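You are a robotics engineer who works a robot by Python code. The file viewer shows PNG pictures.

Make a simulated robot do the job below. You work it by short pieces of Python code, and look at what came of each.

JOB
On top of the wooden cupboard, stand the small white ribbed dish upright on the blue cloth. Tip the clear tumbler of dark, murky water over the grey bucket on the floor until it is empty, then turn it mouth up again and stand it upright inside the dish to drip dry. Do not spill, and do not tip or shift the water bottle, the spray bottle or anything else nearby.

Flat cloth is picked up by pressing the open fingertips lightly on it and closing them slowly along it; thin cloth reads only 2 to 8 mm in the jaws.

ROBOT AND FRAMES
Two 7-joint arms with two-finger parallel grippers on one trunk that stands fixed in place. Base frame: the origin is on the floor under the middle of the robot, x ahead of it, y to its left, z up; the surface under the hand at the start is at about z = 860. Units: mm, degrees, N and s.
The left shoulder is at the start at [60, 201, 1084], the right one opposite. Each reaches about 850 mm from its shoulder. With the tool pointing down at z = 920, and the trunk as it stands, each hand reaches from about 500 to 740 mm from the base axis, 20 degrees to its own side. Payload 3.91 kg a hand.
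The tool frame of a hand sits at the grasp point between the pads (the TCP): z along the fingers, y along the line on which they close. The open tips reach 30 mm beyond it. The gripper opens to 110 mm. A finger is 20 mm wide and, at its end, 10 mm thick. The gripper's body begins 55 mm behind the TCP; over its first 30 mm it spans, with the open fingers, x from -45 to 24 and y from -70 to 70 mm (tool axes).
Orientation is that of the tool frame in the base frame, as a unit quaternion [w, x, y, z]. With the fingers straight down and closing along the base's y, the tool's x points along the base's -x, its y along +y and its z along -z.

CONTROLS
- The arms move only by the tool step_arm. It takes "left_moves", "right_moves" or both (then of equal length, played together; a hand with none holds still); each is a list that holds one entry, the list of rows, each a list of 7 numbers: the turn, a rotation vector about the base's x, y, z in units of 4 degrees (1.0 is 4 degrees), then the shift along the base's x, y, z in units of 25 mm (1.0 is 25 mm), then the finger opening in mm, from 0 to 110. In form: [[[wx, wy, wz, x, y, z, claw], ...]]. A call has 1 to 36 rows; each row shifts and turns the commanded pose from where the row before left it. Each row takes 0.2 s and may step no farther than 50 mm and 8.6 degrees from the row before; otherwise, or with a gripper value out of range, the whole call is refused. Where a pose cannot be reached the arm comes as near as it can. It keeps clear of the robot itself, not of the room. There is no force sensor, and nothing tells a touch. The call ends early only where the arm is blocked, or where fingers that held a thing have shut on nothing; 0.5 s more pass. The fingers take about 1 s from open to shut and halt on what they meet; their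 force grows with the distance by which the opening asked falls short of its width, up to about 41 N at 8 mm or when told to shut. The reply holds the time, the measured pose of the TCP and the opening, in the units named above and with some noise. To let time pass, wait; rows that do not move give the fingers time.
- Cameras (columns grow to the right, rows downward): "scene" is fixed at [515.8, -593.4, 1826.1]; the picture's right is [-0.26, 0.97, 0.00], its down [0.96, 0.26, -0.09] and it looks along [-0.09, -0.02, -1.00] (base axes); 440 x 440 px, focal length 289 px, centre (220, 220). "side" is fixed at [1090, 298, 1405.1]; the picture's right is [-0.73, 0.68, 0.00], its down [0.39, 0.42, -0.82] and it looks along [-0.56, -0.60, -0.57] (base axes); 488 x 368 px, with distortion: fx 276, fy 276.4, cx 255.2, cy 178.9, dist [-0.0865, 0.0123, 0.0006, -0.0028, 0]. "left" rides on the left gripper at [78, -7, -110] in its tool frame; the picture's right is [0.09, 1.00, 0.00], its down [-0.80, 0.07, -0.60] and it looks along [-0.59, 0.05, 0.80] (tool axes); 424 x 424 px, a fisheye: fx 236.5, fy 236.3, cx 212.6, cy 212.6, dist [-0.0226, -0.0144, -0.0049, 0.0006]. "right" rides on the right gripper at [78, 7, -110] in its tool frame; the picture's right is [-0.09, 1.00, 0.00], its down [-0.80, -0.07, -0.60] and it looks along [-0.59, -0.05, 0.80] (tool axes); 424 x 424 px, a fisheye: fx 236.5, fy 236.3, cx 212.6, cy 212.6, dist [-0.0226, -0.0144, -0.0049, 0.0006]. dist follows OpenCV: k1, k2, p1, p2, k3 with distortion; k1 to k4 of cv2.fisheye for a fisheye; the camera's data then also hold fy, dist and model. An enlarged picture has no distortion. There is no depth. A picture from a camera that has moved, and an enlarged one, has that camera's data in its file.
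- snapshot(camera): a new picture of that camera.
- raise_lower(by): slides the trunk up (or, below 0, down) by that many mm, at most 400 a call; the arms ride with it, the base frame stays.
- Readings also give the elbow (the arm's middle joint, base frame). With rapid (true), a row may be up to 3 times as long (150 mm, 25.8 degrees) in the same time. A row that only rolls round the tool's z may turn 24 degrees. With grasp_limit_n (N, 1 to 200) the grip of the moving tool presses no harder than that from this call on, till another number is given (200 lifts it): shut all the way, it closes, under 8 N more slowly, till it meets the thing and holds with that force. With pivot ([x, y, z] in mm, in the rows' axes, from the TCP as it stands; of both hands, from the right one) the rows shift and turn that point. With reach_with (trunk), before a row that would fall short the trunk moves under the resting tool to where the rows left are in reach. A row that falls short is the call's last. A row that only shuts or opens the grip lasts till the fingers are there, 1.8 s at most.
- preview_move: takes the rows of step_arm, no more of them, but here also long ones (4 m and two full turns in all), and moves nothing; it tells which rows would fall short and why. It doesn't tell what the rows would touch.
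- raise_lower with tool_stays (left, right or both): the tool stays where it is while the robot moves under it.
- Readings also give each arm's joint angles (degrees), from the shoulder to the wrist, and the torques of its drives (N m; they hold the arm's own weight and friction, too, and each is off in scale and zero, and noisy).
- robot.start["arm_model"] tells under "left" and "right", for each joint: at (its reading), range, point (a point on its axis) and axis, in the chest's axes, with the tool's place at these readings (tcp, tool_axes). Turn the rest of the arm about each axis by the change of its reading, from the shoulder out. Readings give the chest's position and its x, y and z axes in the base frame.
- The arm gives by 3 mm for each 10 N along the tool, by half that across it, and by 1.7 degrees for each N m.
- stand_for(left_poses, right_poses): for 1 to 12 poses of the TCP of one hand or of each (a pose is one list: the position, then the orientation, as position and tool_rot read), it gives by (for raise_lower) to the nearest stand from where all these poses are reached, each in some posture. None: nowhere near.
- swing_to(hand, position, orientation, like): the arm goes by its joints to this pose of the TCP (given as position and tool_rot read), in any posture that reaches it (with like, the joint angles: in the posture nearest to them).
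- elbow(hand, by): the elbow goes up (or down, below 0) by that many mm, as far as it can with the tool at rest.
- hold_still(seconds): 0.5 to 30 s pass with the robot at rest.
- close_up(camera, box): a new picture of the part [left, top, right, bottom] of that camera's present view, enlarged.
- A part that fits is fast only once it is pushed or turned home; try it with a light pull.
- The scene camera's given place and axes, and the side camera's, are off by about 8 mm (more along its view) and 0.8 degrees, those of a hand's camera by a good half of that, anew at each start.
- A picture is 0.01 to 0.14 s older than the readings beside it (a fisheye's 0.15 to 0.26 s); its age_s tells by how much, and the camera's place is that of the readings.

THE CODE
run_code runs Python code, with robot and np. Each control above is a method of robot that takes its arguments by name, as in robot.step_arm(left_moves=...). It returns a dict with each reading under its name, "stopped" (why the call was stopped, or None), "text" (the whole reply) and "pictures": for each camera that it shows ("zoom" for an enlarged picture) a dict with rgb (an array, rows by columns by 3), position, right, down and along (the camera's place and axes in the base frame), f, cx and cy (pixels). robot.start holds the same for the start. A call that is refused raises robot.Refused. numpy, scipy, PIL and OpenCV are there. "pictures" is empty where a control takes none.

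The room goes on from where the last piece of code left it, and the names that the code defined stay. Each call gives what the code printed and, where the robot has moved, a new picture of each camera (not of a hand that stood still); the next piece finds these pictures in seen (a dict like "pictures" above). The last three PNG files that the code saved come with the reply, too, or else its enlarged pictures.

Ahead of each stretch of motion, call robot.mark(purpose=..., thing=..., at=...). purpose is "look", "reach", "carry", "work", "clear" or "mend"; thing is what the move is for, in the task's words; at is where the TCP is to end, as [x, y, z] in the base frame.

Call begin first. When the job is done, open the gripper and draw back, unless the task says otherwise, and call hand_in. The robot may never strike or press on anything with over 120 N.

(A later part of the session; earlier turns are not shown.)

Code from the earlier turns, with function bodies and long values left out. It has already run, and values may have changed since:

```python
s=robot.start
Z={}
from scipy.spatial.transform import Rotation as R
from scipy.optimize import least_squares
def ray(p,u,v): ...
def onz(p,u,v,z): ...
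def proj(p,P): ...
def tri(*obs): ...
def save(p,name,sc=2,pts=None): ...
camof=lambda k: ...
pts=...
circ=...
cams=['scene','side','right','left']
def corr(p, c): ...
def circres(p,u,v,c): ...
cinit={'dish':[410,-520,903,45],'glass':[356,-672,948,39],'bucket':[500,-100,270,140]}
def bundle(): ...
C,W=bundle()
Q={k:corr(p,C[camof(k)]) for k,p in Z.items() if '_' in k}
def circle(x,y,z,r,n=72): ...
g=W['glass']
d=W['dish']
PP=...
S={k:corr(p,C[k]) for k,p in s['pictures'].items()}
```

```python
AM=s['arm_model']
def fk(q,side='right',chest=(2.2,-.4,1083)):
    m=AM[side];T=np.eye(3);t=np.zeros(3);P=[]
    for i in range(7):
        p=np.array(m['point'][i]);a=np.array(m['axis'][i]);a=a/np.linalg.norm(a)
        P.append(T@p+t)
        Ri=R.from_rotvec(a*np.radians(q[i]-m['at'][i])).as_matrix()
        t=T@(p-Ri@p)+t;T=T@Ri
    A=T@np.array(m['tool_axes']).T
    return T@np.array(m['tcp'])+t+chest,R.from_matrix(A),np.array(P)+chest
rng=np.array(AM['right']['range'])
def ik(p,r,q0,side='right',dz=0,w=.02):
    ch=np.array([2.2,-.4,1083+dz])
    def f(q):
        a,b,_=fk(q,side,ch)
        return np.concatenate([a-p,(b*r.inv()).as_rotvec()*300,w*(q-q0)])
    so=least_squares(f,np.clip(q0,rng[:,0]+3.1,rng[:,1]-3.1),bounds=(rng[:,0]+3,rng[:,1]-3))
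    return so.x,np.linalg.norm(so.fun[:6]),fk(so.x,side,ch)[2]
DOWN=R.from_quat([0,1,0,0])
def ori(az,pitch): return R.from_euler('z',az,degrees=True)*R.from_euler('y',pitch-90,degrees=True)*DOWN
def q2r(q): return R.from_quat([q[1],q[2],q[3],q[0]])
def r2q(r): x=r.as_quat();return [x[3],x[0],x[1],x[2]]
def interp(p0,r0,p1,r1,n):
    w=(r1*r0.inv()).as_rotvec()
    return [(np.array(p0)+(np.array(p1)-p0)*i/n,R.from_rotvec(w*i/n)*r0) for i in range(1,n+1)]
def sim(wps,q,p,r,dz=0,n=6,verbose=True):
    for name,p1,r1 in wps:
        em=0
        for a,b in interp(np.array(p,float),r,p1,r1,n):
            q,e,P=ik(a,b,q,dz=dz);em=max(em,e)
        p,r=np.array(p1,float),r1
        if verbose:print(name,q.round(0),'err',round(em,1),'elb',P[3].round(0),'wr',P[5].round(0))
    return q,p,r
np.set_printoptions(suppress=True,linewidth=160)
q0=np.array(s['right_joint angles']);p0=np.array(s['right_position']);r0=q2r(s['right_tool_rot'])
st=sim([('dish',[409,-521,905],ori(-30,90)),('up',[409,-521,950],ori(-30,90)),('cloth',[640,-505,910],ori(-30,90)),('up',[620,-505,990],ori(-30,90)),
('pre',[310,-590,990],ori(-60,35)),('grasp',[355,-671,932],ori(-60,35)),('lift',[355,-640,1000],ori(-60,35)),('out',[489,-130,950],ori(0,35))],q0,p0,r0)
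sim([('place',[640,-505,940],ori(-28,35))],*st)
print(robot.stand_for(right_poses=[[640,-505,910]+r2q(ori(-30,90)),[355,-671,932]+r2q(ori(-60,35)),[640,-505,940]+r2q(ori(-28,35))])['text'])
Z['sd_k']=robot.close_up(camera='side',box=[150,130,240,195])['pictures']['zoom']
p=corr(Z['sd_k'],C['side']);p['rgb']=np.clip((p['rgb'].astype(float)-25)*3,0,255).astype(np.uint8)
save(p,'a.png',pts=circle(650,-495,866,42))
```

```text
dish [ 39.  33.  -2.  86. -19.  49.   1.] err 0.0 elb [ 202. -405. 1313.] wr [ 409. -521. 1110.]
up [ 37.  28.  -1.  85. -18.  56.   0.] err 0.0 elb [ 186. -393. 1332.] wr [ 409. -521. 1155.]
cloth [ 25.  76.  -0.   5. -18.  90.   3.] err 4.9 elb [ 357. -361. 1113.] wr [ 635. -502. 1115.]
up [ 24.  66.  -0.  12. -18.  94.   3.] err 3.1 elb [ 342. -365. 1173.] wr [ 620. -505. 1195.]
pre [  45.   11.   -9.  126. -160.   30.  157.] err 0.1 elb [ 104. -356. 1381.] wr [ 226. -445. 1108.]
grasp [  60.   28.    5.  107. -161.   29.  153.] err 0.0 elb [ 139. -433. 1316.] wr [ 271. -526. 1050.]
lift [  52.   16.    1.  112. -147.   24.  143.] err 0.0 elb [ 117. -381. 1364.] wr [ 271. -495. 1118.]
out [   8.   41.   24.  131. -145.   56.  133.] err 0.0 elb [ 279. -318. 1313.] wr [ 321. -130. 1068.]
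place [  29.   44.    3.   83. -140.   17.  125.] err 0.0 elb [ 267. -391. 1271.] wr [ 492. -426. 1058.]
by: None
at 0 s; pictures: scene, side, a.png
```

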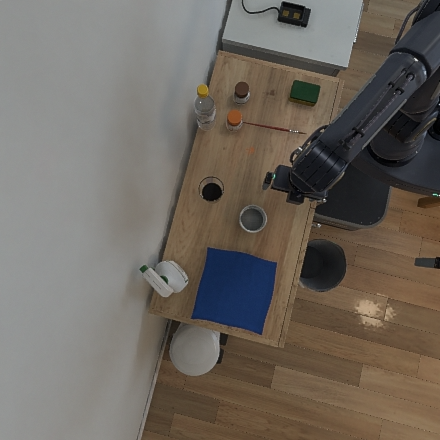

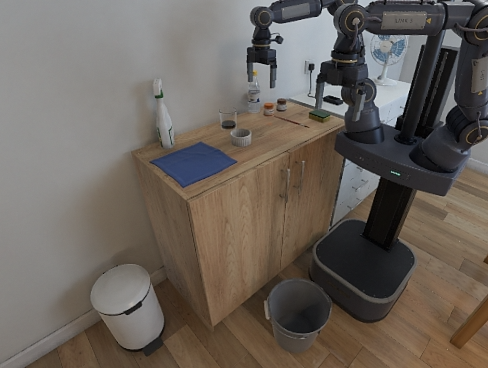

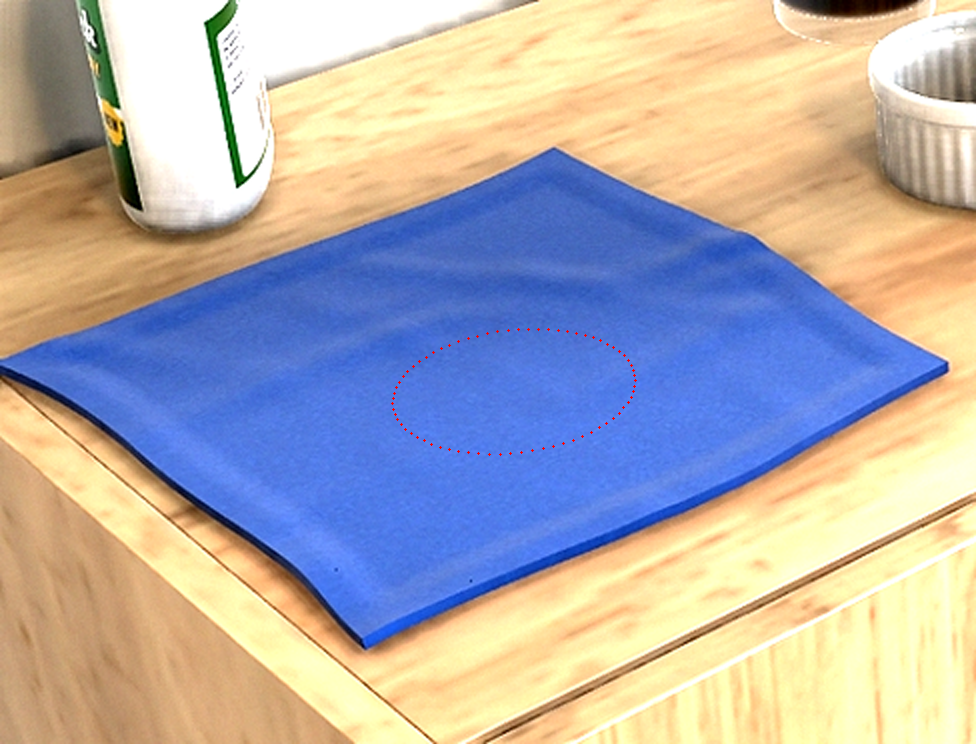

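```python
for azd,azg,pit in[(-45,-85,40),(-25,-35,40),(-55,-90,45)]:
    print('---',azd,azg,pit)
    st=sim([('dish',[409,-521,900],ori(azd,62)),('cloth',[650,-495,906],ori(azd,62)),('up',[610,-455,1000],ori(azd,62)),
    ('pre',np.array([355,-671,935])-110*ori(azg,pit).apply([0,0,1]),ori(azg,pit)),('grasp',[355,-671,935],ori(azg,pit)),('lift',[365,-640,1000],ori(azg,pit)),('out',[489,-130,970],ori(azg+65,pit))],q0,p0,r0)
    sim([('place',[650,-495,945],ori(azd,pit))],*st)
    q,p,r=st
    st2=sim([('low',[480,-60,400],ori(azg+65,pit))],q,p-[0,0,250],r,dz=-250)
    for phi in(-60,-45,0,45,60):
        az=azg+65;u=R.from_euler('z',az+phi,degrees=True).apply([1,0,0]);ax=np.cross([0,0,1],u)
        lip=np.array([489,-57,380]);off=u*40+[0,0,17]
        wp=[]
        for t in(60,90,125):
            Rt=R.from_rotvec(ax*np.radians(t));wp.append((f'  phi{phi} t{t}',lip-Rt.apply(off),Rt*ori(az,pit)))
        sim(wp,*st2,dz=-250,n=4)
```

```text
--- -45 -85 40
dish [ 17.  29. -30. 109. -30.   4.  32.] err 0.0 elb [ 216. -346. 1346.] wr [ 341. -453. 1081.]
cloth [ 13.  55. -20.  58. -21.  35.  36.] err 0.0 elb [ 332. -325. 1243.] wr [ 582. -427. 1087.]
up [  3.  40. -23.  72. -24.  39.  39.] err 0.0 elb [ 278. -299. 1323.] wr [ 542. -387. 1181.]
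pre [-22.  46. -84. 113. -35.   5.  85.] err 0.0 elb [ 286. -194. 1335.] wr [ 334. -431. 1137.]
grasp [  2.  54. -72.  99. -34.  -2.  86.] err 0.0 elb [ 334. -276. 1268.] wr [ 341. -515. 1067.]
lift [-10.  44. -75. 102. -37.   7.  83.] err 0.0 elb [ 291. -248. 1327.] wr [ 351. -484. 1132.]
out [-76.  69. -69. 124. -29.  -8.  85.] err 0.0 elb [ 136.   45. 1303.] wr [ 341.  -76. 1102.]
place [ -6.  57. -48.  76. -43.   7.  73.] err 0.0 elb [ 342. -236. 1268.] wr [ 539. -384. 1077.]
low [-63. 115. -41.  92.  60. -21.  31.] err 0.0 elb [201. 104. 793.] wr [332.  -6. 532.]
  phi-60 t60 [-12.  91. -16.  98. -23. -52.  76.] err 0.0 elb [ 391. -131.  851.] wr [ 362. -120.  540.]
  phi-60 t90 [  6.  93. -14.  90. -56. -65. 103.] err 0.0 elb [ 397. -226.  808.] wr [ 375. -194.  499.]
  phi-60 t125 [ 19. 104. -13.  70. -74. -86. 133.] err 0.0 elb [ 370. -275.  721.] wr [ 383. -240.  411.]
  phi-45 t60 [  6.  84.   3.  96. -28. -23.  56.] err 0.0 elb [ 395. -245.  856.] wr [ 398. -125.  568.]
  phi-45 t90 [ 52. 101.  47.  84. -44.  20.  37.] err 0.0 elb [ 267. -421.  682.] wr [ 437. -208.  531.]
  phi-45 t125 [ 55. 115.  55.  58. -12.  59.  16.] err 0.0 elb [ 237. -387.  614.] wr [ 465. -268.  438.]
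  phi0 t60 [-27.  89. -28.  78.  30.  34.  16.] err 0.0 elb [362. -61. 893.] wr [490. -57. 608.]
  phi0 t90 [-11.  99. -26.  44.  27.  80.  18.] err 0.0 elb [ 388. -122.  808.] wr [597. -96. 577.]
  phi0 t125 [  7. 111.  10.  17.   0. 112.  30.] err 70.5 elb [ 373. -193.  705.] wr [ 620. -140.  521.]
  phi45 t60 [-52. 112. -53.  66.  22.  53.  31.] err 0.6 elb [252.  75. 797.] wr [464.  54. 568.]
  phi45 t90 [-20. 115.  -1.  24. -48. 102.  35.] err 6.1 elb [349. -55. 735.] wr [542.  89. 536.]
  phi45 t125 [-25. 115. -22.  29. -31. 112.  11.] err 107.0 elb [338. -30. 744.] wr [531.  79. 524.]
  phi60 t60 [ -30.  102.  -10.   65.  120.  -66. -103.] err 0.0 elb [348. -22. 825.] wr [432.  73. 540.]
  phi60 t90 [ -24.  115.   -0.   35.  116. -100. -136.] err 11.0 elb [341. -36. 742.] wr [483. 115. 509.]
  phi60 t125 [ -27.  115.   -7.   38.  116. -112. -162.] err 95.6 elb [334. -22. 747.] wr [474. 113. 503.]
--- -25 -35 40
dish [ 43.  25.  -2. 108. -13.   7. -13.] err 0.0 elb [ 164. -398. 1338.] wr [ 322. -480. 1081.]
cloth [ 19.  53. -13.  60. -11.  31.   5.] err 0.0 elb [ 314. -353. 1246.] wr [ 563. -454. 1087.]
up [ 10.  37. -17.  74. -14.  35.  10.] err 0.0 elb [ 261. -325. 1326.] wr [ 523. -414. 1181.]
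pre [ 80.   8.   9. 115. -82. -22.  50.] err 0.1 elb [  69. -360. 1382.] wr [ 157. -533. 1137.]
grasp [ 71.  27.   7. 101. -64. -17.  32.] err 0.0 elb [ 109. -439. 1319.] wr [ 226. -581. 1067.]
lift [ 73.  16.  14. 105. -76. -10.  47.] err 0.0 elb [  88. -395. 1359.] wr [ 236. -550. 1132.]
out [  7.  28.   8. 127. -19. -17. -18.] err 0.0 elb [ 216. -320. 1359.] wr [ 353. -208. 1102.]
place [ 13.  46. -21.  79.   2.  -2.  -5.] err 0.0 elb [ 297. -332. 1286.] wr [ 508. -429. 1077.]
low [  8.  90.  -1. 100. -18. -52. -29.] err 0.0 elb [ 395. -245.  821.] wr [ 344. -138.  532.]
  phi-60 t60 [ 39.  93.  34.  82. -24.  25. -18.] err 0.0 elb [ 324. -392.  743.] wr [ 456. -195.  540.]
  phi-60 t90 [ 38. 102.  40.  58. -12.  61. -13.] err 0.0 elb [ 321. -367.  697.] wr [ 520. -232.  499.]
  phi-60 t125 [ 22. 115.   0.  20.  49. 103.  -5.] err 15.1 elb [ 346. -258.  661.] wr [ 550. -257.  425.]
  phi-45 t60 [ 23.  86.  20.  80. -13.  29. -17.] err 0.0 elb [ 372. -330.  812.] wr [ 483. -170.  568.]
  phi-45 t90 [ 21.  98.  23.  48.  -4.  72. -10.] err 0.0 elb [ 374. -296.  750.] wr [ 571. -194.  531.]
  phi-45 t125 [ 15. 115.   2.  13.  30. 112.   6.] err 44.3 elb [ 357. -225.  673.] wr [ 597. -218.  474.]
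  phi0 t60 [-24.  87. -23.  78.   6.  33. -15.] err 0.0 elb [369. -77. 895.] wr [490. -57. 608.]
  phi0 t90 [-20. 105. -27.  35.   3.  87. -10.] err 0.0 elb [368. -67. 787.] wr [588.   0. 577.]
  phi0 t125 [-18. 114. -30.  23.   0. 112. -10.] err 102.1 elb [355. -66. 737.] wr [583.  15. 540.]
  phi45 t60 [ -33.   93.  -18.   89.   86.  -35. -105.] err 0.0 elb [345. -23. 877.] wr [388.  -5. 568.]
  phi45 t90 [ -33.  103.  -11.   67.  108.  -68. -144.] err 0.0 elb [337.  -6. 821.] wr [411.  83. 531.]
  phi45 t125 [ -28.  115.    0.   48.   95. -102. -169.] err 43.5 elb [331. -17. 749.] wr [413. 126. 484.]
  phi60 t60 [-29.  97. -15.  92.  61. -51. -85.] err 0.0 elb [354. -33. 852.] wr [353. -17. 540.]
  phi60 t90 [ -35.  107.  -12.   75.   86.  -70. -121.] err 0.0 elb [325.   9. 805.] wr [353.  58. 499.]
  phi60 t125 [ -27.  115.    0.   62.   72. -103. -151.] err 39.5 elb [334. -22. 747.] wr [348.  90. 456.]
--- -55 -90 45
dish [  9.  32. -37. 109. -40.   7.  55.] err 0.0 elb [ 235. -325. 1345.] wr [ 354. -442. 1081.]
cloth [ 12.  57. -19.  55. -27.  40.  50.] err 0.0 elb [ 338. -320. 1236.] wr [ 595. -416. 1087.]
up [  3.  42. -22.  70. -30.  44.  53.] err 0.0 elb [ 285. -297. 1317.] wr [ 555. -376. 1181.]
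pre [-14.  30. -65. 106. -56.  25.  98.] err 0.0 elb [ 226. -261. 1372.] wr [ 355. -448. 1158.]
grasp [  9.  43. -57.  95. -53.  12.  98.] err 0.0 elb [ 290. -317. 1302.] wr [ 355. -526. 1080.]
lift [ -0.  32. -56.  98. -53.  23.  93.] err 0.0 elb [ 242. -297. 1352.] wr [ 365. -495. 1145.]
out [-71.  59. -61. 120. -57.   5. 110.] err 0.0 elb [ 153.   -3. 1342.] wr [ 358.  -69. 1115.]
place [  0.  54. -34.  69. -47.  25.  77.] err 0.0 elb [ 335. -269. 1269.] wr [ 567. -376. 1090.]
low [ -24.   96.   -6.   91. -123.   54.  169.] err 0.0 elb [368. -60. 850.] wr [349.   1. 545.]
  phi-60 t60 [  57.  115.   53.   97. -161.   34.  123.] err 16.2 elb [ 228. -393.  612.] wr [ 374. -126.  545.]
  phi-60 t90 [  63.  112.   47.   89. -152.   -4.  131.] err 0.3 elb [ 203. -422.  621.] wr [ 375. -195.  493.]
  phi-60 t125 [  60.  115.   39.   68. -142.  -50.  146.] err 0.0 elb [ 216. -400.  609.] wr [ 379. -237.  399.]
  phi-45 t60 [  27.   89.   26.   94. -161.   17.  169.] err 0.0 elb [ 361. -348.  785.] wr [ 406. -129.  567.]
  phi-45 t90 [  42.   94.   32.   83. -160.  -19.  168.] err 0.0 elb [ 312. -404.  735.] wr [ 436. -212.  523.]
  phi-45 t125 [  38.  104.   19.   56. -136.  -68.  169.] err 0.0 elb [ 319. -362.  687.] wr [ 456. -267.  423.]
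  phi0 t60 [ 13.  90.  29.  74. -63.  52.  73.] err 0.0 elb [ 390. -270.  808.] wr [506. -65. 604.]
  phi0 t90 [ 15. 104.  41.  39. -43.  88.  45.] err 0.0 elb [ 378. -249.  728.] wr [ 605. -111.  565.]
  phi0 t125 [ 10. 112.  15.  18.   0. 112.  34.] err 75.9 elb [ 370. -209.  698.] wr [ 612. -158.  508.]
  phi45 t60 [-10. 100.  16.  59. -68.  79.  73.] err 0.0 elb [ 389. -128.  800.] wr [491.  53. 567.]
  phi45 t90 [-18. 115.   0.  22. -44. 107.  37.] err 22.2 elb [353. -65. 731.] wr [558.  73. 541.]
  phi45 t125 [-26. 115. -30.  31. -18. 112.  12.] err 130.2 elb [337. -27. 745.] wr [537.  59. 522.]
  phi60 t60 [-16. 103.  10.  58. -73.  83.  78.] err 0.0 elb [377. -89. 792.] wr [462.  77. 541.]
  phi60 t90 [-22. 115.  -0.  31. -59. 105.  44.] err 27.2 elb [345. -44. 739.] wr [505. 106. 517.]
  phi60 t125 [-28. 115. -17.  37. -50. 112.  18.] err 117.3 elb [330. -15. 750.] wr [488.  99. 506.]
at 0 s; pictures: none, as the robot has not moved
```

```python
p=corr(robot.close_up(camera='side',box=[225,10,385,130])['pictures']['zoom'],C['side'])
PP=[]
for sd in('left','right'):
    P=np.array(s[sd+'_position']);r=q2r(s[sd+'_tool_rot'])
    PP+=[P+r.apply(v) for v in[[78,0,-110],[100,0,-110],[120,0,-110],[100,0,-140],[120,0,-140]]]
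    PP+=[P+r.apply([a,b,30]) for a in(-10,10) for b in(-65,-55,55,65)]
save(p,'a.png',pts=np.array(PP))
p=corr(robot.close_up(camera='scene',box=[250,80,420,250])['pictures']['zoom'],C['scene'])
save(p,'b.png',pts=np.array(PP))
p=corr(robot.close_up(camera='side',box=[225,25,305,95])['pictures']['zoom'],C['side'])
save(p,'c.png',pts=np.array(PP))
```

```text
at 0 s; pictures: a.png, b.png, c.png
```

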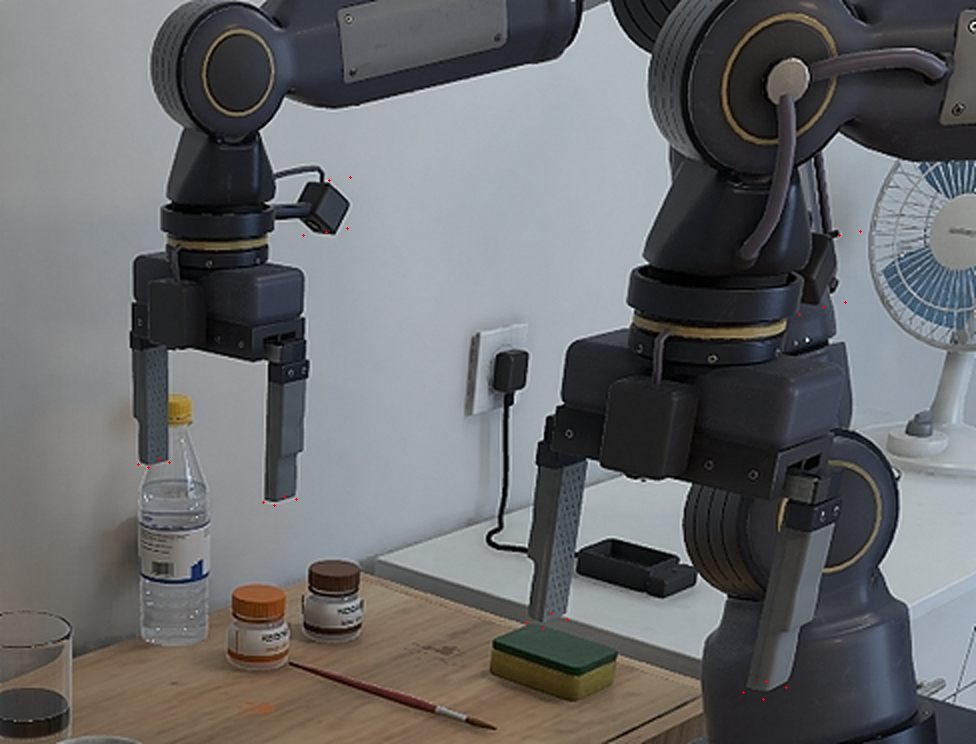

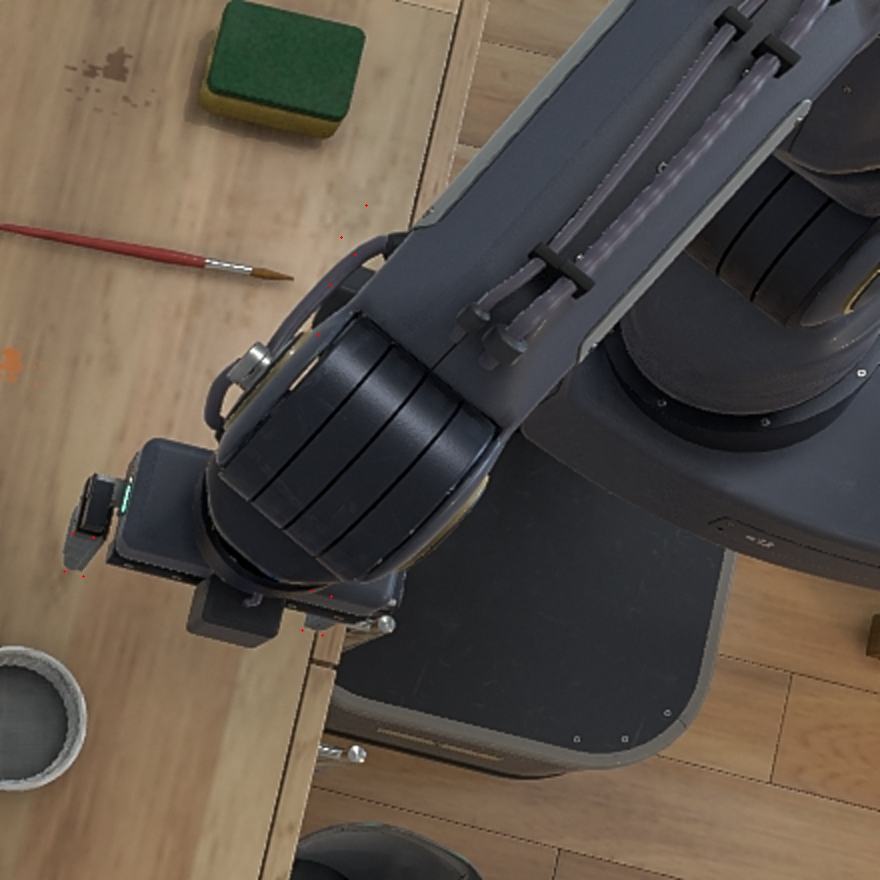

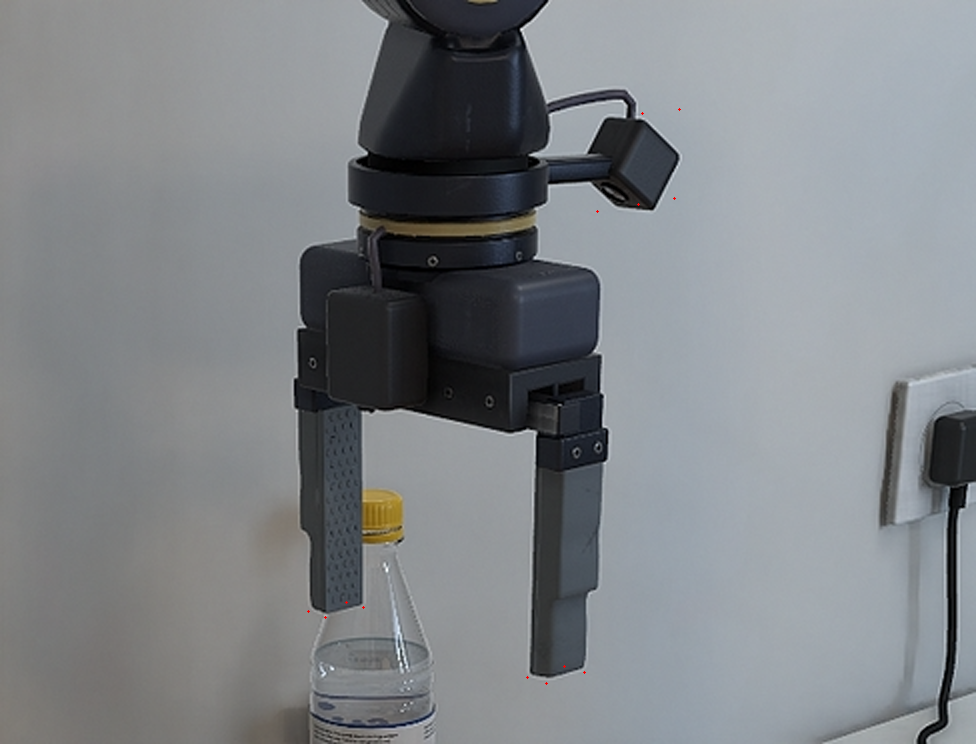

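```python
from scipy.interpolate import PchipInterpolator
cmd={sd:[np.array(s[sd+'_position'],float),q2r(s[sd+'_tool_rot'])] for sd in('left','right')}
def path(start,wps,n,ease=True):
    # smooth path through waypoints [(p,r)], n rows
    Ps=np.array([start[0]]+[np.array(w[0],float) for w in wps]);V=np.array([np.zeros(3)]+[(w[1]*start[1].inv()).as_rotvec() for w in wps])
    d=np.r_[0,np.cumsum(np.hypot(np.linalg.norm(np.diff(Ps,axis=0),axis=1),200*np.linalg.norm(np.diff(V,axis=0),axis=1)))];d/=d[-1]
    f=PchipInterpolator(d,np.hstack([Ps,V]))
    t=(np.arange(n)+.5)/n
    v=np.minimum(1,np.minimum(t,1-t)/.25) if ease else np.ones(n)
    u=np.cumsum(v)/v.sum()
    return [(x[:3],R.from_rotvec(x[3:])*start[1]) for x in f(u)]
def rows(start,poses,claw):
    p,r=start;out=[];cl=np.broadcast_to(claw,len(poses))
    for (a,b),c in zip(poses,cl):
        out.append([float(x) for x in list(np.degrees((b*r.inv()).as_rotvec())/4)+list((a-p)/25)+[c]]);p,r=a,b
    return out
def show(o,sd='right'):
    print('t',o['t'],'stop',o['stopped'],'pos',o[sd+'_position'],'cmd',cmd[sd][0].round(1),'rot err',np.degrees((q2r(o[sd+'_tool_rot'])*cmd[sd][1].inv()).as_rotvec()).round(2),'w',o[sd+'_width'])
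    print('  q',o[sd+'_joint angles'],'tq',o[sd+'_joint torques'],'elbow',o[sd+'_elbow'],'chest',o['chest position'])
def play(poses,claw,left=None,**kw):
    global last
    a=dict(right_moves=[rows(cmd['right'],poses,claw)])
    if left is not None:a['left_moves']=[rows(cmd['left'],left,110)]
    last=robot.step_arm(**a,**kw)
    cmd['right']=list(poses[-1])
    if left is not None:cmd['left']=list(left[-1]);show(last,'left')
    show(last);return last
print('shelf corner',onz(S['scene'],250+522/880*170,80+428/880*170,880))
rD=ori(-32,70);pD=np.array([408.9,-520.7,902.])
pre=pD-65*rD.apply([0,0,1])
P1=path(cmd['right'],[(pD-130*rD.apply([0,0,1])+[0,8,0],ori(-25,74)),(pre,rD)],11)
test=P1+[(pD,rD),(pD+[0,0,40],rD),(np.array([650,-495,945.]),ori(-27,70)),(np.array([650,-495,907.]),ori(-27,70))]
print(robot.preview_move(right_moves=[rows(cmd['right'],test,110)])['text'])
robot.mark(purpose='reach',thing='small white ribbed dish',at=pD.tolist())
o=play(P1,110)
```

```text
shelf corner [ 141.13331731 -243.65421013  880.        ]
every row is in reach
t 3.5 stop None pos [389.2, -507.0, 962.8] cmd [ 390.  -508.9  963.1] rot err [-0.09 -0.09  0.28] w 110.2
  q [37.7, 14.7, -3.0, 107.5, -23.3, 26.2, 6.3] tq [-3.46, -11.73, 2.14, -4.41, -0.05, -0.31, 0.06] elbow [126.8, -361.9, 1371.8] chest [2.3, -0.5, 1083.0]
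at 3 s; pictures: scene, right, side
```

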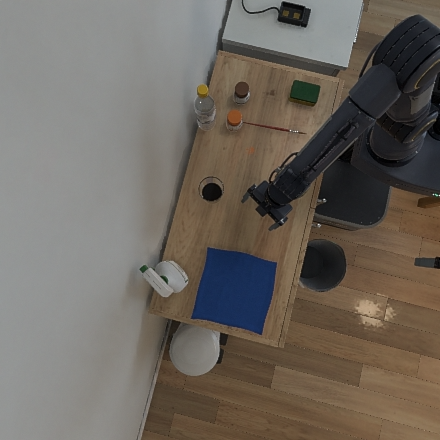

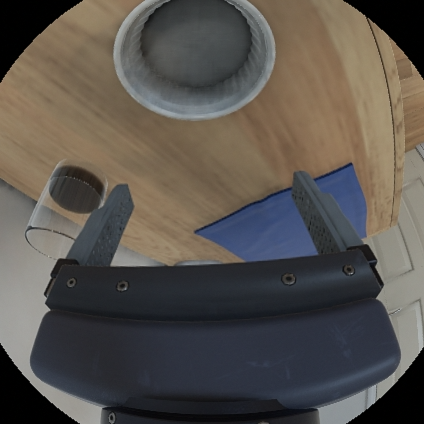

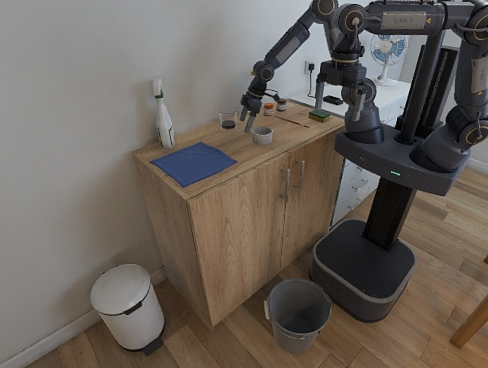

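```python
print(o['text'])
def zoom(cam,box): return corr(robot.close_up(camera=cam,box=box)['pictures']['zoom'],C[cam])
A1=zoom('side',[210,100,290,160]);A2=zoom('right',[100,0,290,150]);A3=zoom('side',[130,50,350,216])
PP=np.vstack([circle(*g),circle(*d)])
save(A1,'a.png',pts=PP);save(A2,'b.png');save(A3,'c.png')
```

```text
t: 3.5
left_position: [439.6, -71.3, 1157.3]
left_tool_rot: [0.0, 0.0, 1.0, 0.001]
left_width: 110.0
left_joint angles: [-43.9, 39.9, -2.1, 66.7, -13.4, 87.3, 44.4]
left_joint torques: [-5.21, -14.07, 2.52, -6.04, 0.08, -0.14, -0.2]
left_elbow: [215.5, 149.4, 1376.6]
right_position: [389.2, -507.0, 962.8]
right_tool_rot: [0.168, 0.269, 0.947, -0.048]
right_width: 110.2
right_joint angles: [37.7, 14.7, -3.0, 107.5, -23.3, 26.2, 6.3]
right_joint torques: [-3.46, -11.73, 2.14, -4.41, -0.05, -0.31, 0.06]
right_elbow: [126.8, -361.9, 1371.8]
right joints allow a turn about the tool's z of: [240.0, -200.0]
trunk travel left (down, up): [-528.0, 62.0]
chest position: [2.3, -0.5, 1083.0]
chest axes: [[1.0, 0.0, -0.0016], [0.0, 1.0, 0.0013], [0.0016, -0.0013, 1.0]]
at 3 s; pictures: a.png, b.png, c.png
```

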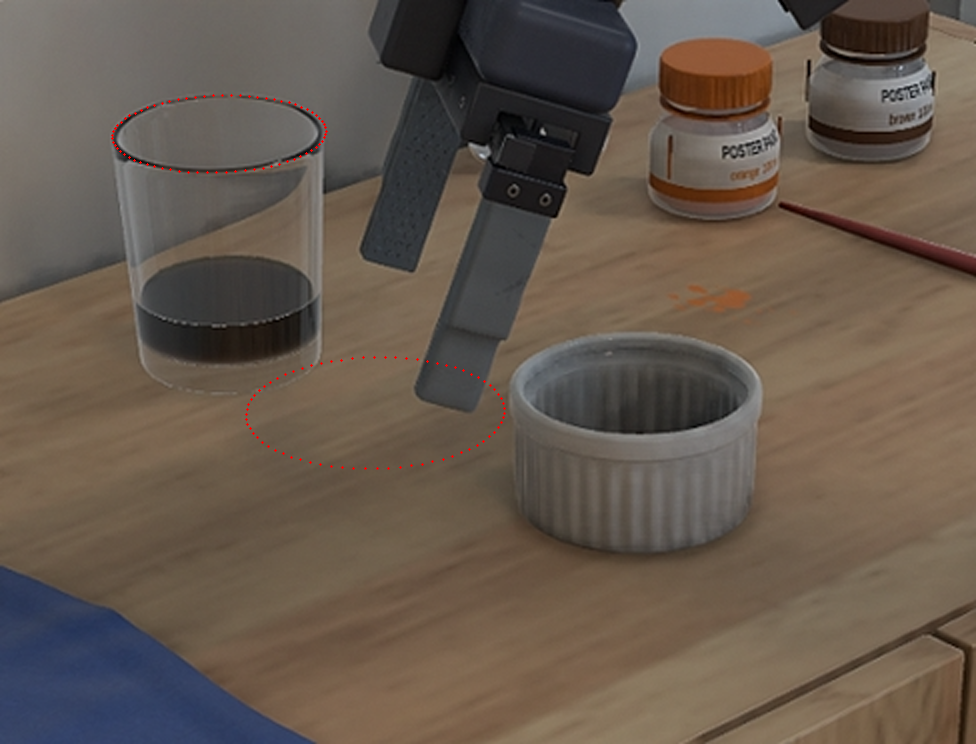

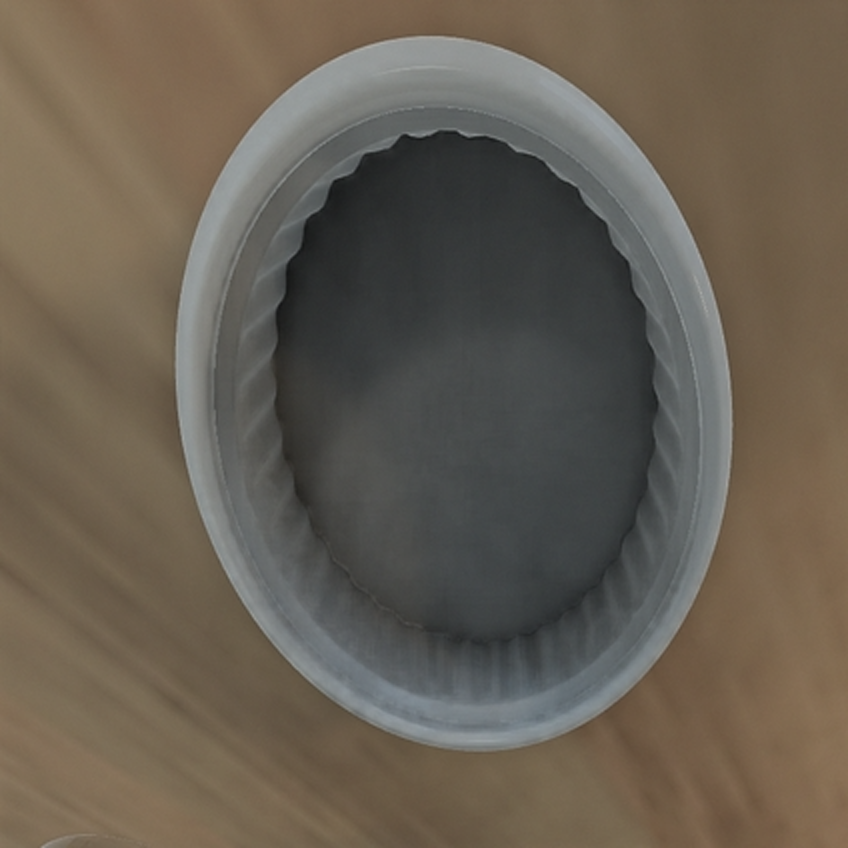

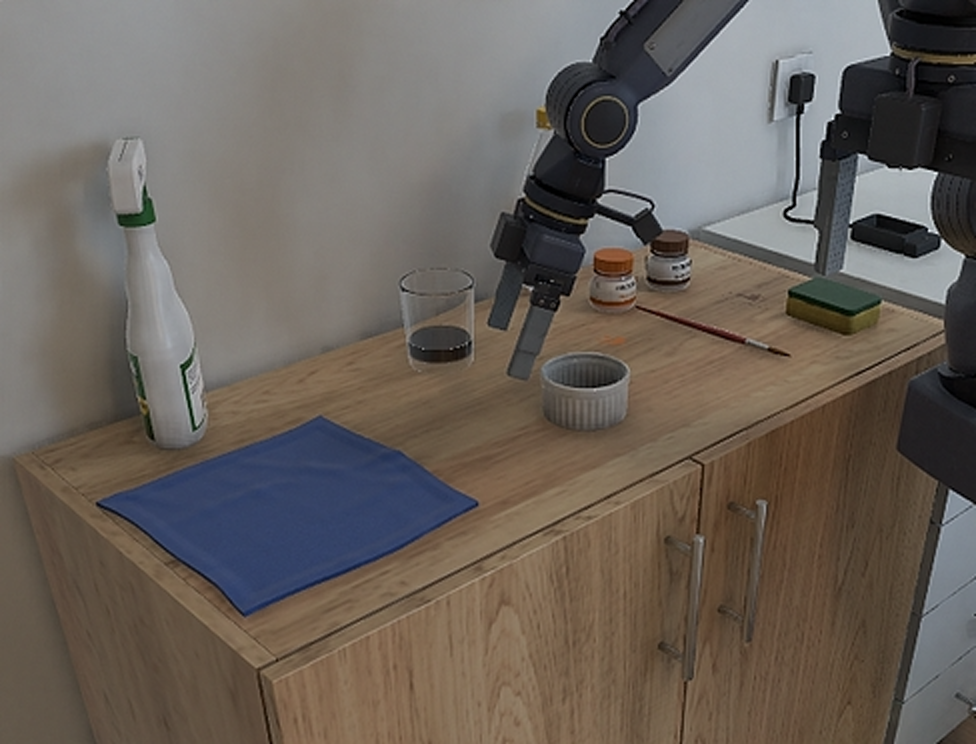

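```python
def fitc(obs,c0,free):
    c0=np.array(c0,float)
    def f(x):
        c=c0.copy();c[free]=x
        return [circres(p,u/2,v/2,c) for p,u,v in obs]
    so=least_squares(f,c0[free]);c=c0.copy();c[free]=so.x
    return c.round(1),np.abs(so.fun).max().round(1)
o1=[(A1,509,392),(A1,763,386),(A1,636,333)]
o2=[(A2,176,365),(A2,732,425),(A2,430,36),(A2,480,752),(A2,250,151),(A2,270,620),(A2,660,640)]
print(fitc(o1,[340,-470,906.3,45.1],[0,1]))
print(fitc(o2,[340,-470,906.3,45.1],[0,1,2]))
print(fitc(o1+o2,[340,-470,906.3,45.1],[0,1,2,3]))
o3=[(A2,274,360),(A2,657,405),(A2,445,130),(A2,485,641),(A2,330,555),(A2,328,200),(A2,625,255)]
print('floor',fitc(o3,[340,-470,866,37.5],[0,1,2]),fitc(o3,[340,-470,866,37.5],[0,1,3]))
o4=[(Q['r_d'],215,350),(Q['r_d'],240,475),(Q['r_d'],330,577),(Q['r_d'],490,626),(Q['r_d'],640,570),(Q['r_d'],704,450)]
print('floor',fitc(o4,[d[0],d[1],866,37.5],[2,3]))
print(A2['position'])
```

```text
(array([ 328.1, -472.8,  906.3,   45.1]), np.float64(0.1))
(array([ 328.3, -471. ,  904.4,   45.1]), np.float64(3.9))
(array([ 328.1, -471. ,  905.4,   44.9]), np.float64(3.8))
floor (array([ 327.7, -470.3,  873.3,   37.5]), np.float64(0.9)) (array([ 329. , -471.6,  866. ,   39.2]), np.float64(0.9))
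floor (array([ 408.9, -520.7,  868.7,   38.1]), np.float64(2.1))
[ 297.96573786 -441.72365271 1036.1154812 ]
at 3 s; pictures: none, as the robot has not moved
```

```python
pD=np.array([328.3,-471.8,901.5])
robot.mark(purpose='reach',thing='small white ribbed dish',at=pD.tolist())
o=play(path(cmd['right'],[(pD+[12,-7,38],rD),(pD,rD)],9),110)
A1=zoom('side',[220,95,300,155]);A2=zoom('right',[90,80,330,290])
PP=circle(328.2,-471.5,905.5,45)
save(A1,'a.png',pts=PP);save(A2,'b.png',pts=PP)
```

```text
t 5.6 stop None pos [327.0, -471.8, 902.1] cmd [ 328.3 -471.8  901.5] rot err [-0.09 -0.09  0.28] w 110.2
  q [35.4, 16.0, -12.1, 123.3, -32.2, 8.1, 13.2] tq [-2.99, -10.16, 1.47, -2.86, -0.01, -0.43, 0.04] elbow [136.4, -365.3, 1372.7] chest [2.2, -0.5, 1083.0]
at 6 s; pictures: scene, right, side, a.png, b.png
```

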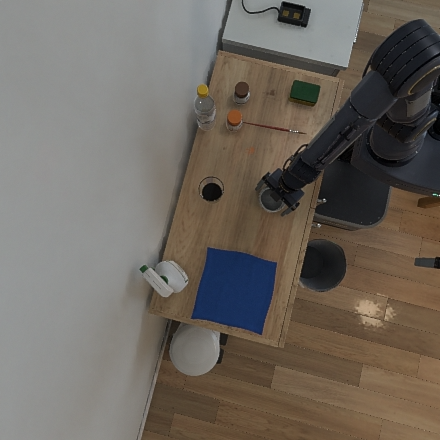

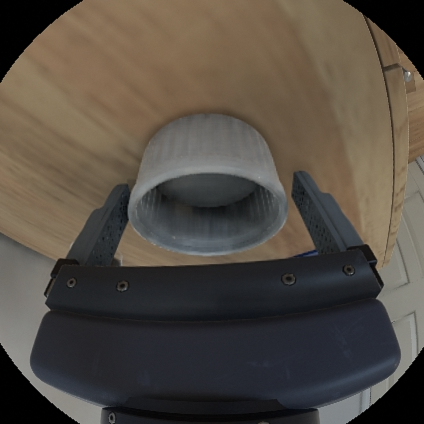

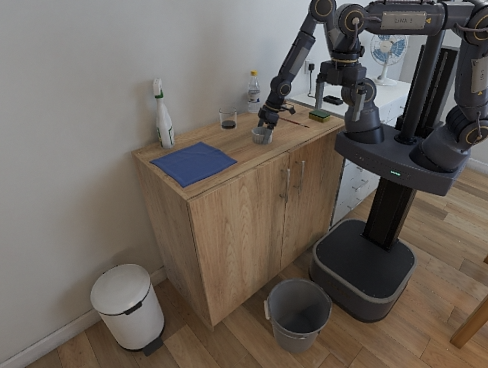

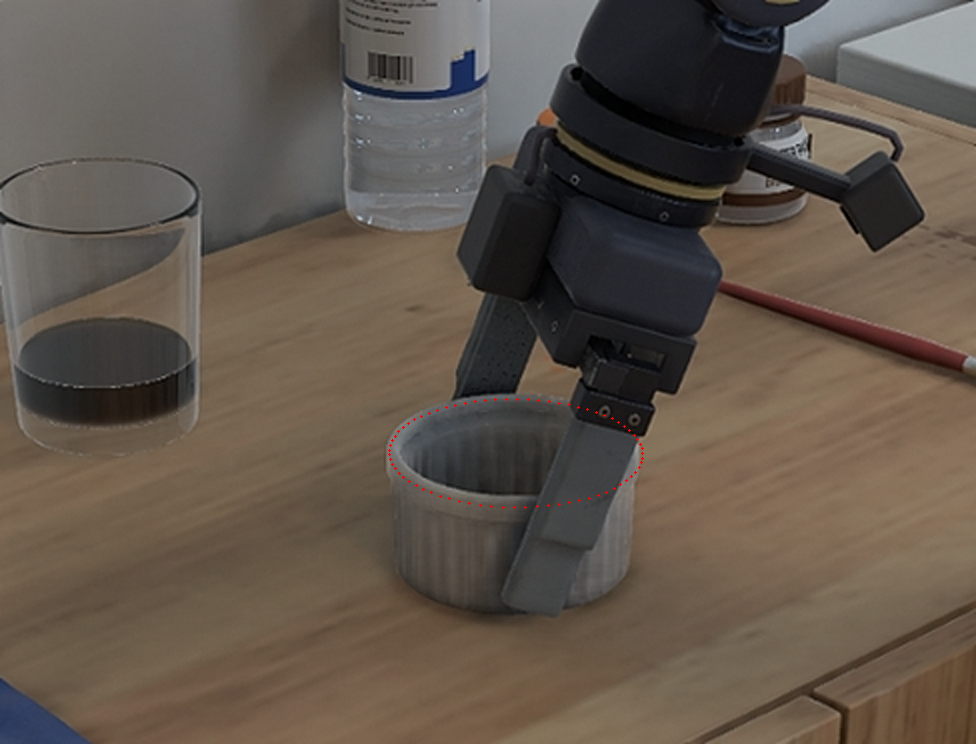

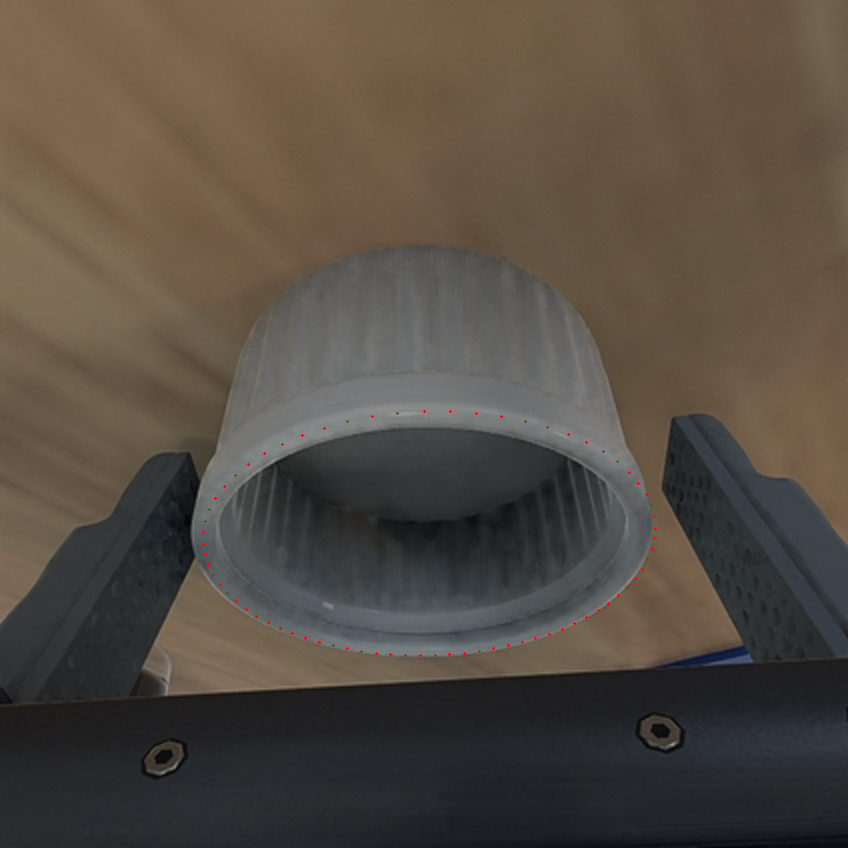

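```python
o=play([(pD,rD)],0,grasp_limit_n=20)
H0=zoom('right',[90,80,330,290]);save(H0,'b.png')
```

```text
t 7.4 stop None pos [326.8, -469.9, 902.2] cmd [ 328.3 -471.8  901.5] rot err [-0.32  0.07 -0.25] w 89.3
  q [33.6, 15.8, -13.7, 123.4, -32.7, 8.2, 14.6] tq [-2.36, -9.69, 1.8, -2.4, 0.07, -0.03, -0.07] elbow [138.1, -361.5, 1372.1] chest [2.3, -0.5, 1083.0]
at 7 s; pictures: scene, right, side, b.png
```

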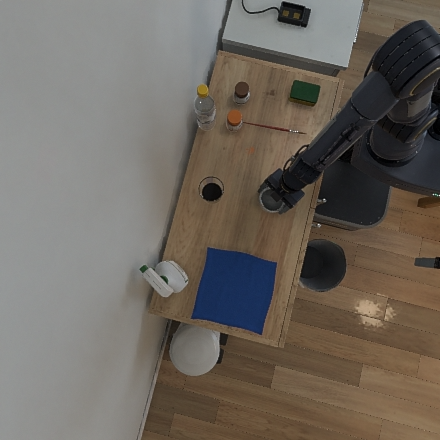

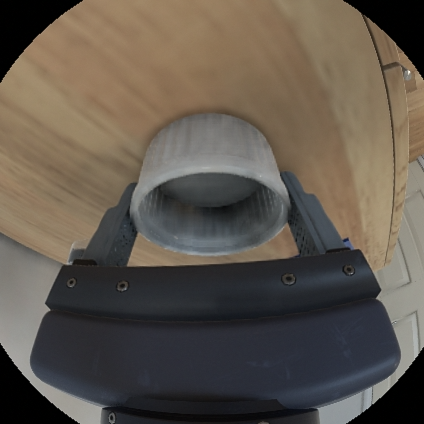

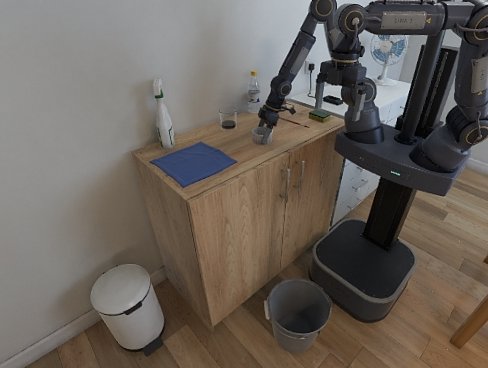

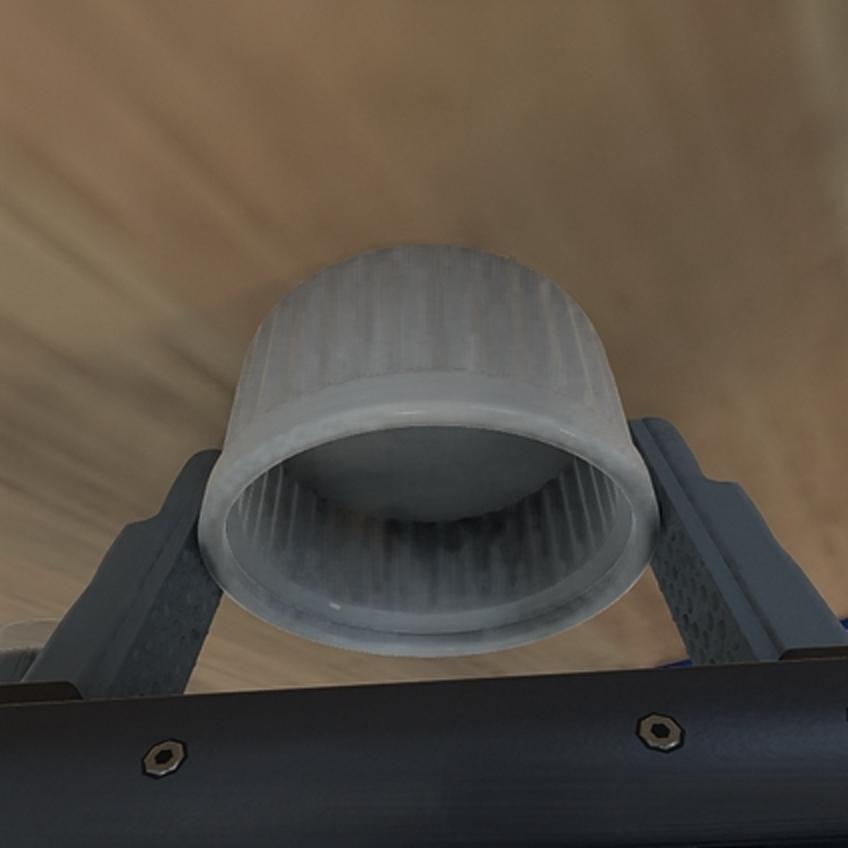

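```python
pC=np.array([648.,-497,906.]);rC=ori(-27,70)
robot.mark(purpose='carry',thing='small white ribbed dish',at=pC.tolist())
P=path(cmd['right'],[(pD+[8,-1,35],rD),([480,-484,960],ori(-29.5,70)),(pC+[-6,0,36],rC),(pC,rC)],22)
o=play(P,0)
A1=zoom('side',[160,120,240,185]);A2=zoom('right',[90,80,330,290])
save(A1,'a.png');save(A2,'b.png')
```

```text
t 12.1 stop None pos [646.5, -496.2, 907.6] cmd [ 648. -497.  906.] rot err [ 0.05 -0.3  -0.36] w 89.1
  q [24.9, 54.1, 0.6, 52.9, -25.2, 45.6, 12.7] tq [-6.45, -19.39, 1.91, -5.43, -0.1, -0.36, 0.04] elbow [308.4, -377.9, 1231.2] chest [2.3, -0.7, 1083.5]
at 12 s; pictures: scene, right, side, a.png, b.png
```

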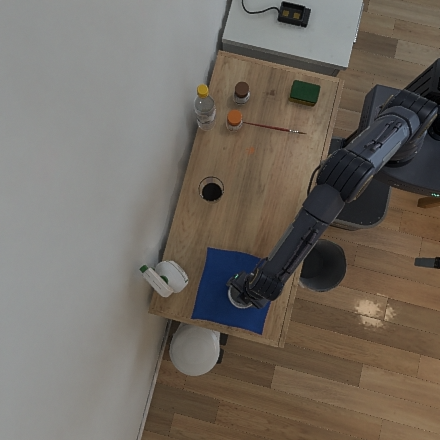

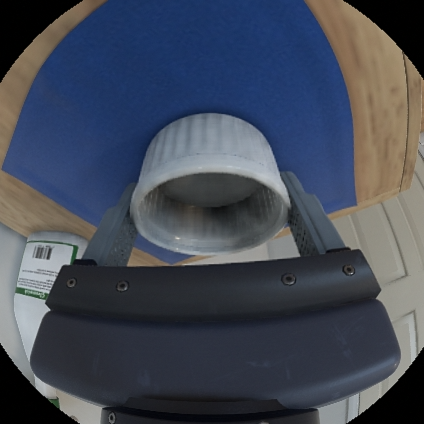

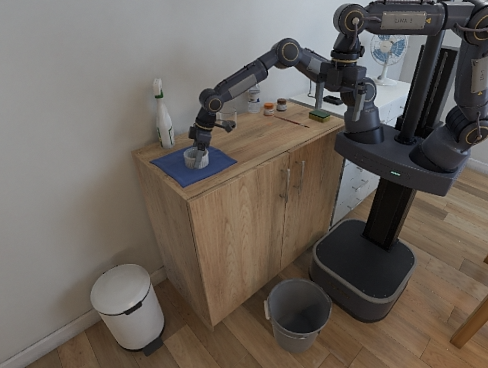

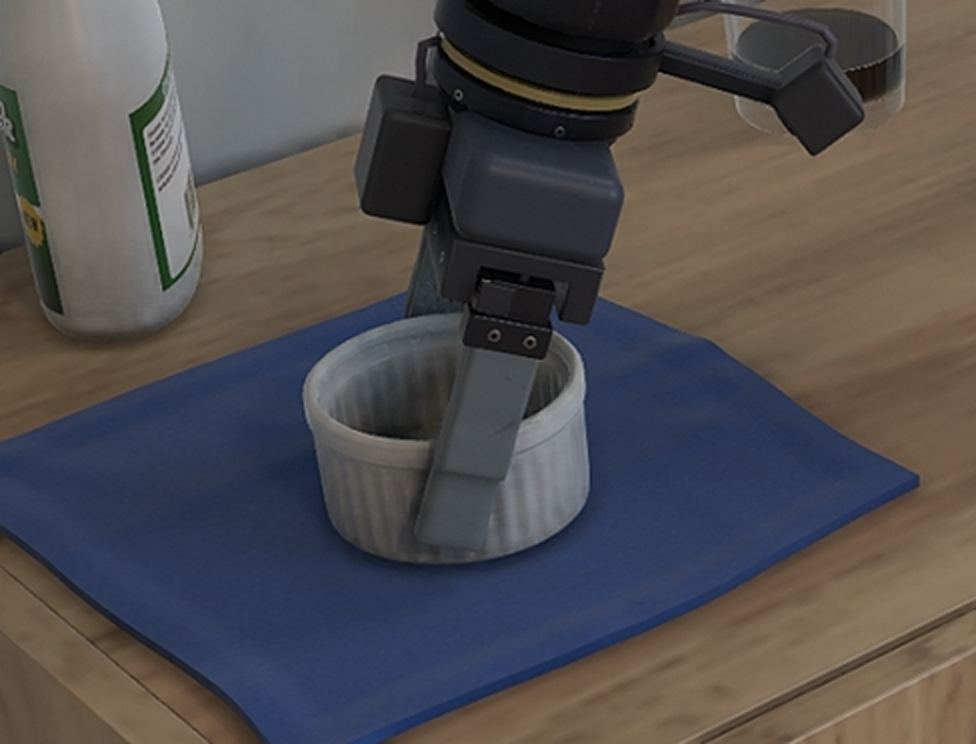

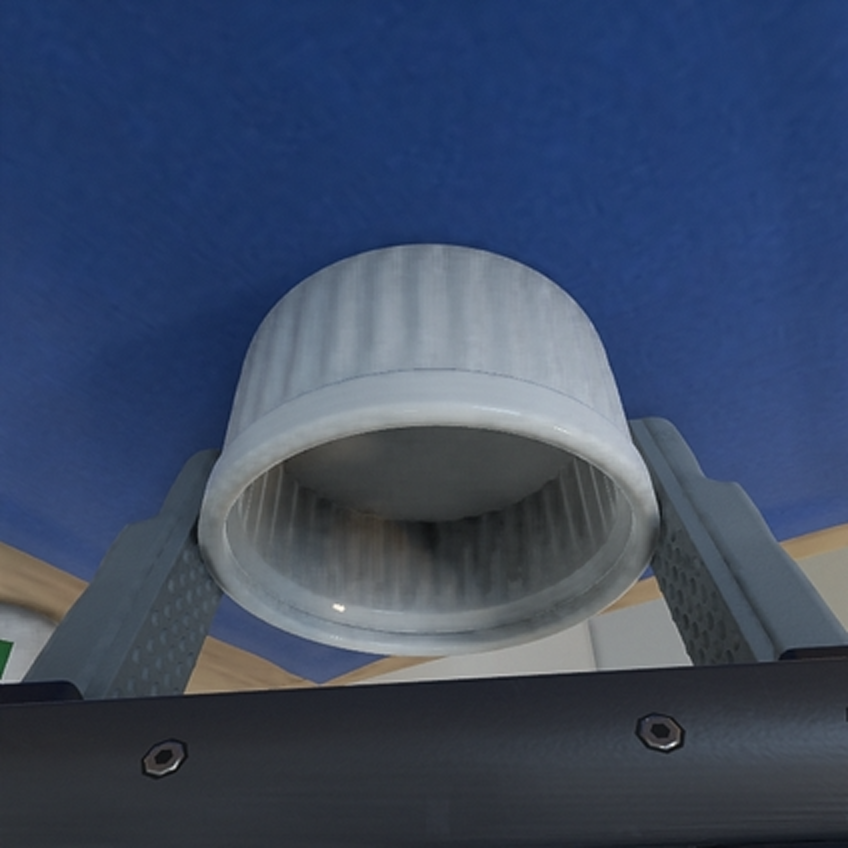

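```python
print('leg',onz(S['side'],455,345,0),onz(S['left'],333,25,0))
TH=30;azG=-54
rG=ori(azG,TH);zG=rG.apply([0,0,1])
cG=np.array([355.3,-671.4,928.]);pG=cG-8*zG
hG=np.array([np.cos(np.radians(azG)),np.sin(np.radians(azG)),0])
preG=pG-85*hG+[0,0,25]
up=pC-60*rC.apply([0,0,1])
P2=path([up,rC],[([470,-500,1000],ori(-38,52)),([335,-555,975],ori(-50,35)),(preG,rG)],18)
L2=path(cmd['left'],[([440,190,1157],cmd['left'][1])],18)
gp=np.vstack([circle(g[0],g[1],z,40,24) for z in(870,900,930,952)])
hp=np.array([[x,y,z] for x in(-10,10) for y in(-68,-55,55,68) for z in(30,0,-30,-60)]+[[115,7,-125]])
print([int(np.min(np.linalg.norm((p+r.apply(hp))[:,None]-gp,axis=2))) for p,r in P2])
test=[(up,rC)]+P2+[(pG,rG),(pG+[0,10,60],rG),(np.array([440,-400,990.]),ori(-25,TH)),(np.array([480,-90,900.]),ori(15,TH))]
print(robot.preview_move(right_moves=[rows(cmd['right'],test,110)])['text'])
robot.mark(purpose='clear',thing='small white ribbed dish',at=up.tolist())
o=play([(pC,rC)]+path(cmd['right'],[(up,rC)],5),110)
```

```text
leg [-32.39012423 572.07856968   0.        ] [-37.36283969 546.59161748   0.        ]
[221, 214, 202, 185, 164, 144, 123, 104, 85, 68, 51, 39, 34, 34, 35, 38, 40, 42]
every row is in reach
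t 14.2 stop None pos [629.9, -487.2, 962.2] cmd [ 629.7 -487.7  962.4] rot err [-0.07  0.22 -0.28] w 109.8
  q [22.7, 46.4, 0.1, 58.0, -25.0, 49.3, 13.5] tq [-6.22, -18.63, 2.48, -6.42, 0.05, -0.32, -0.04] elbow [286.5, -368.5, 1269.7] chest [2.3, -0.7, 1083.5]
at 14 s; pictures: scene, right, side
```

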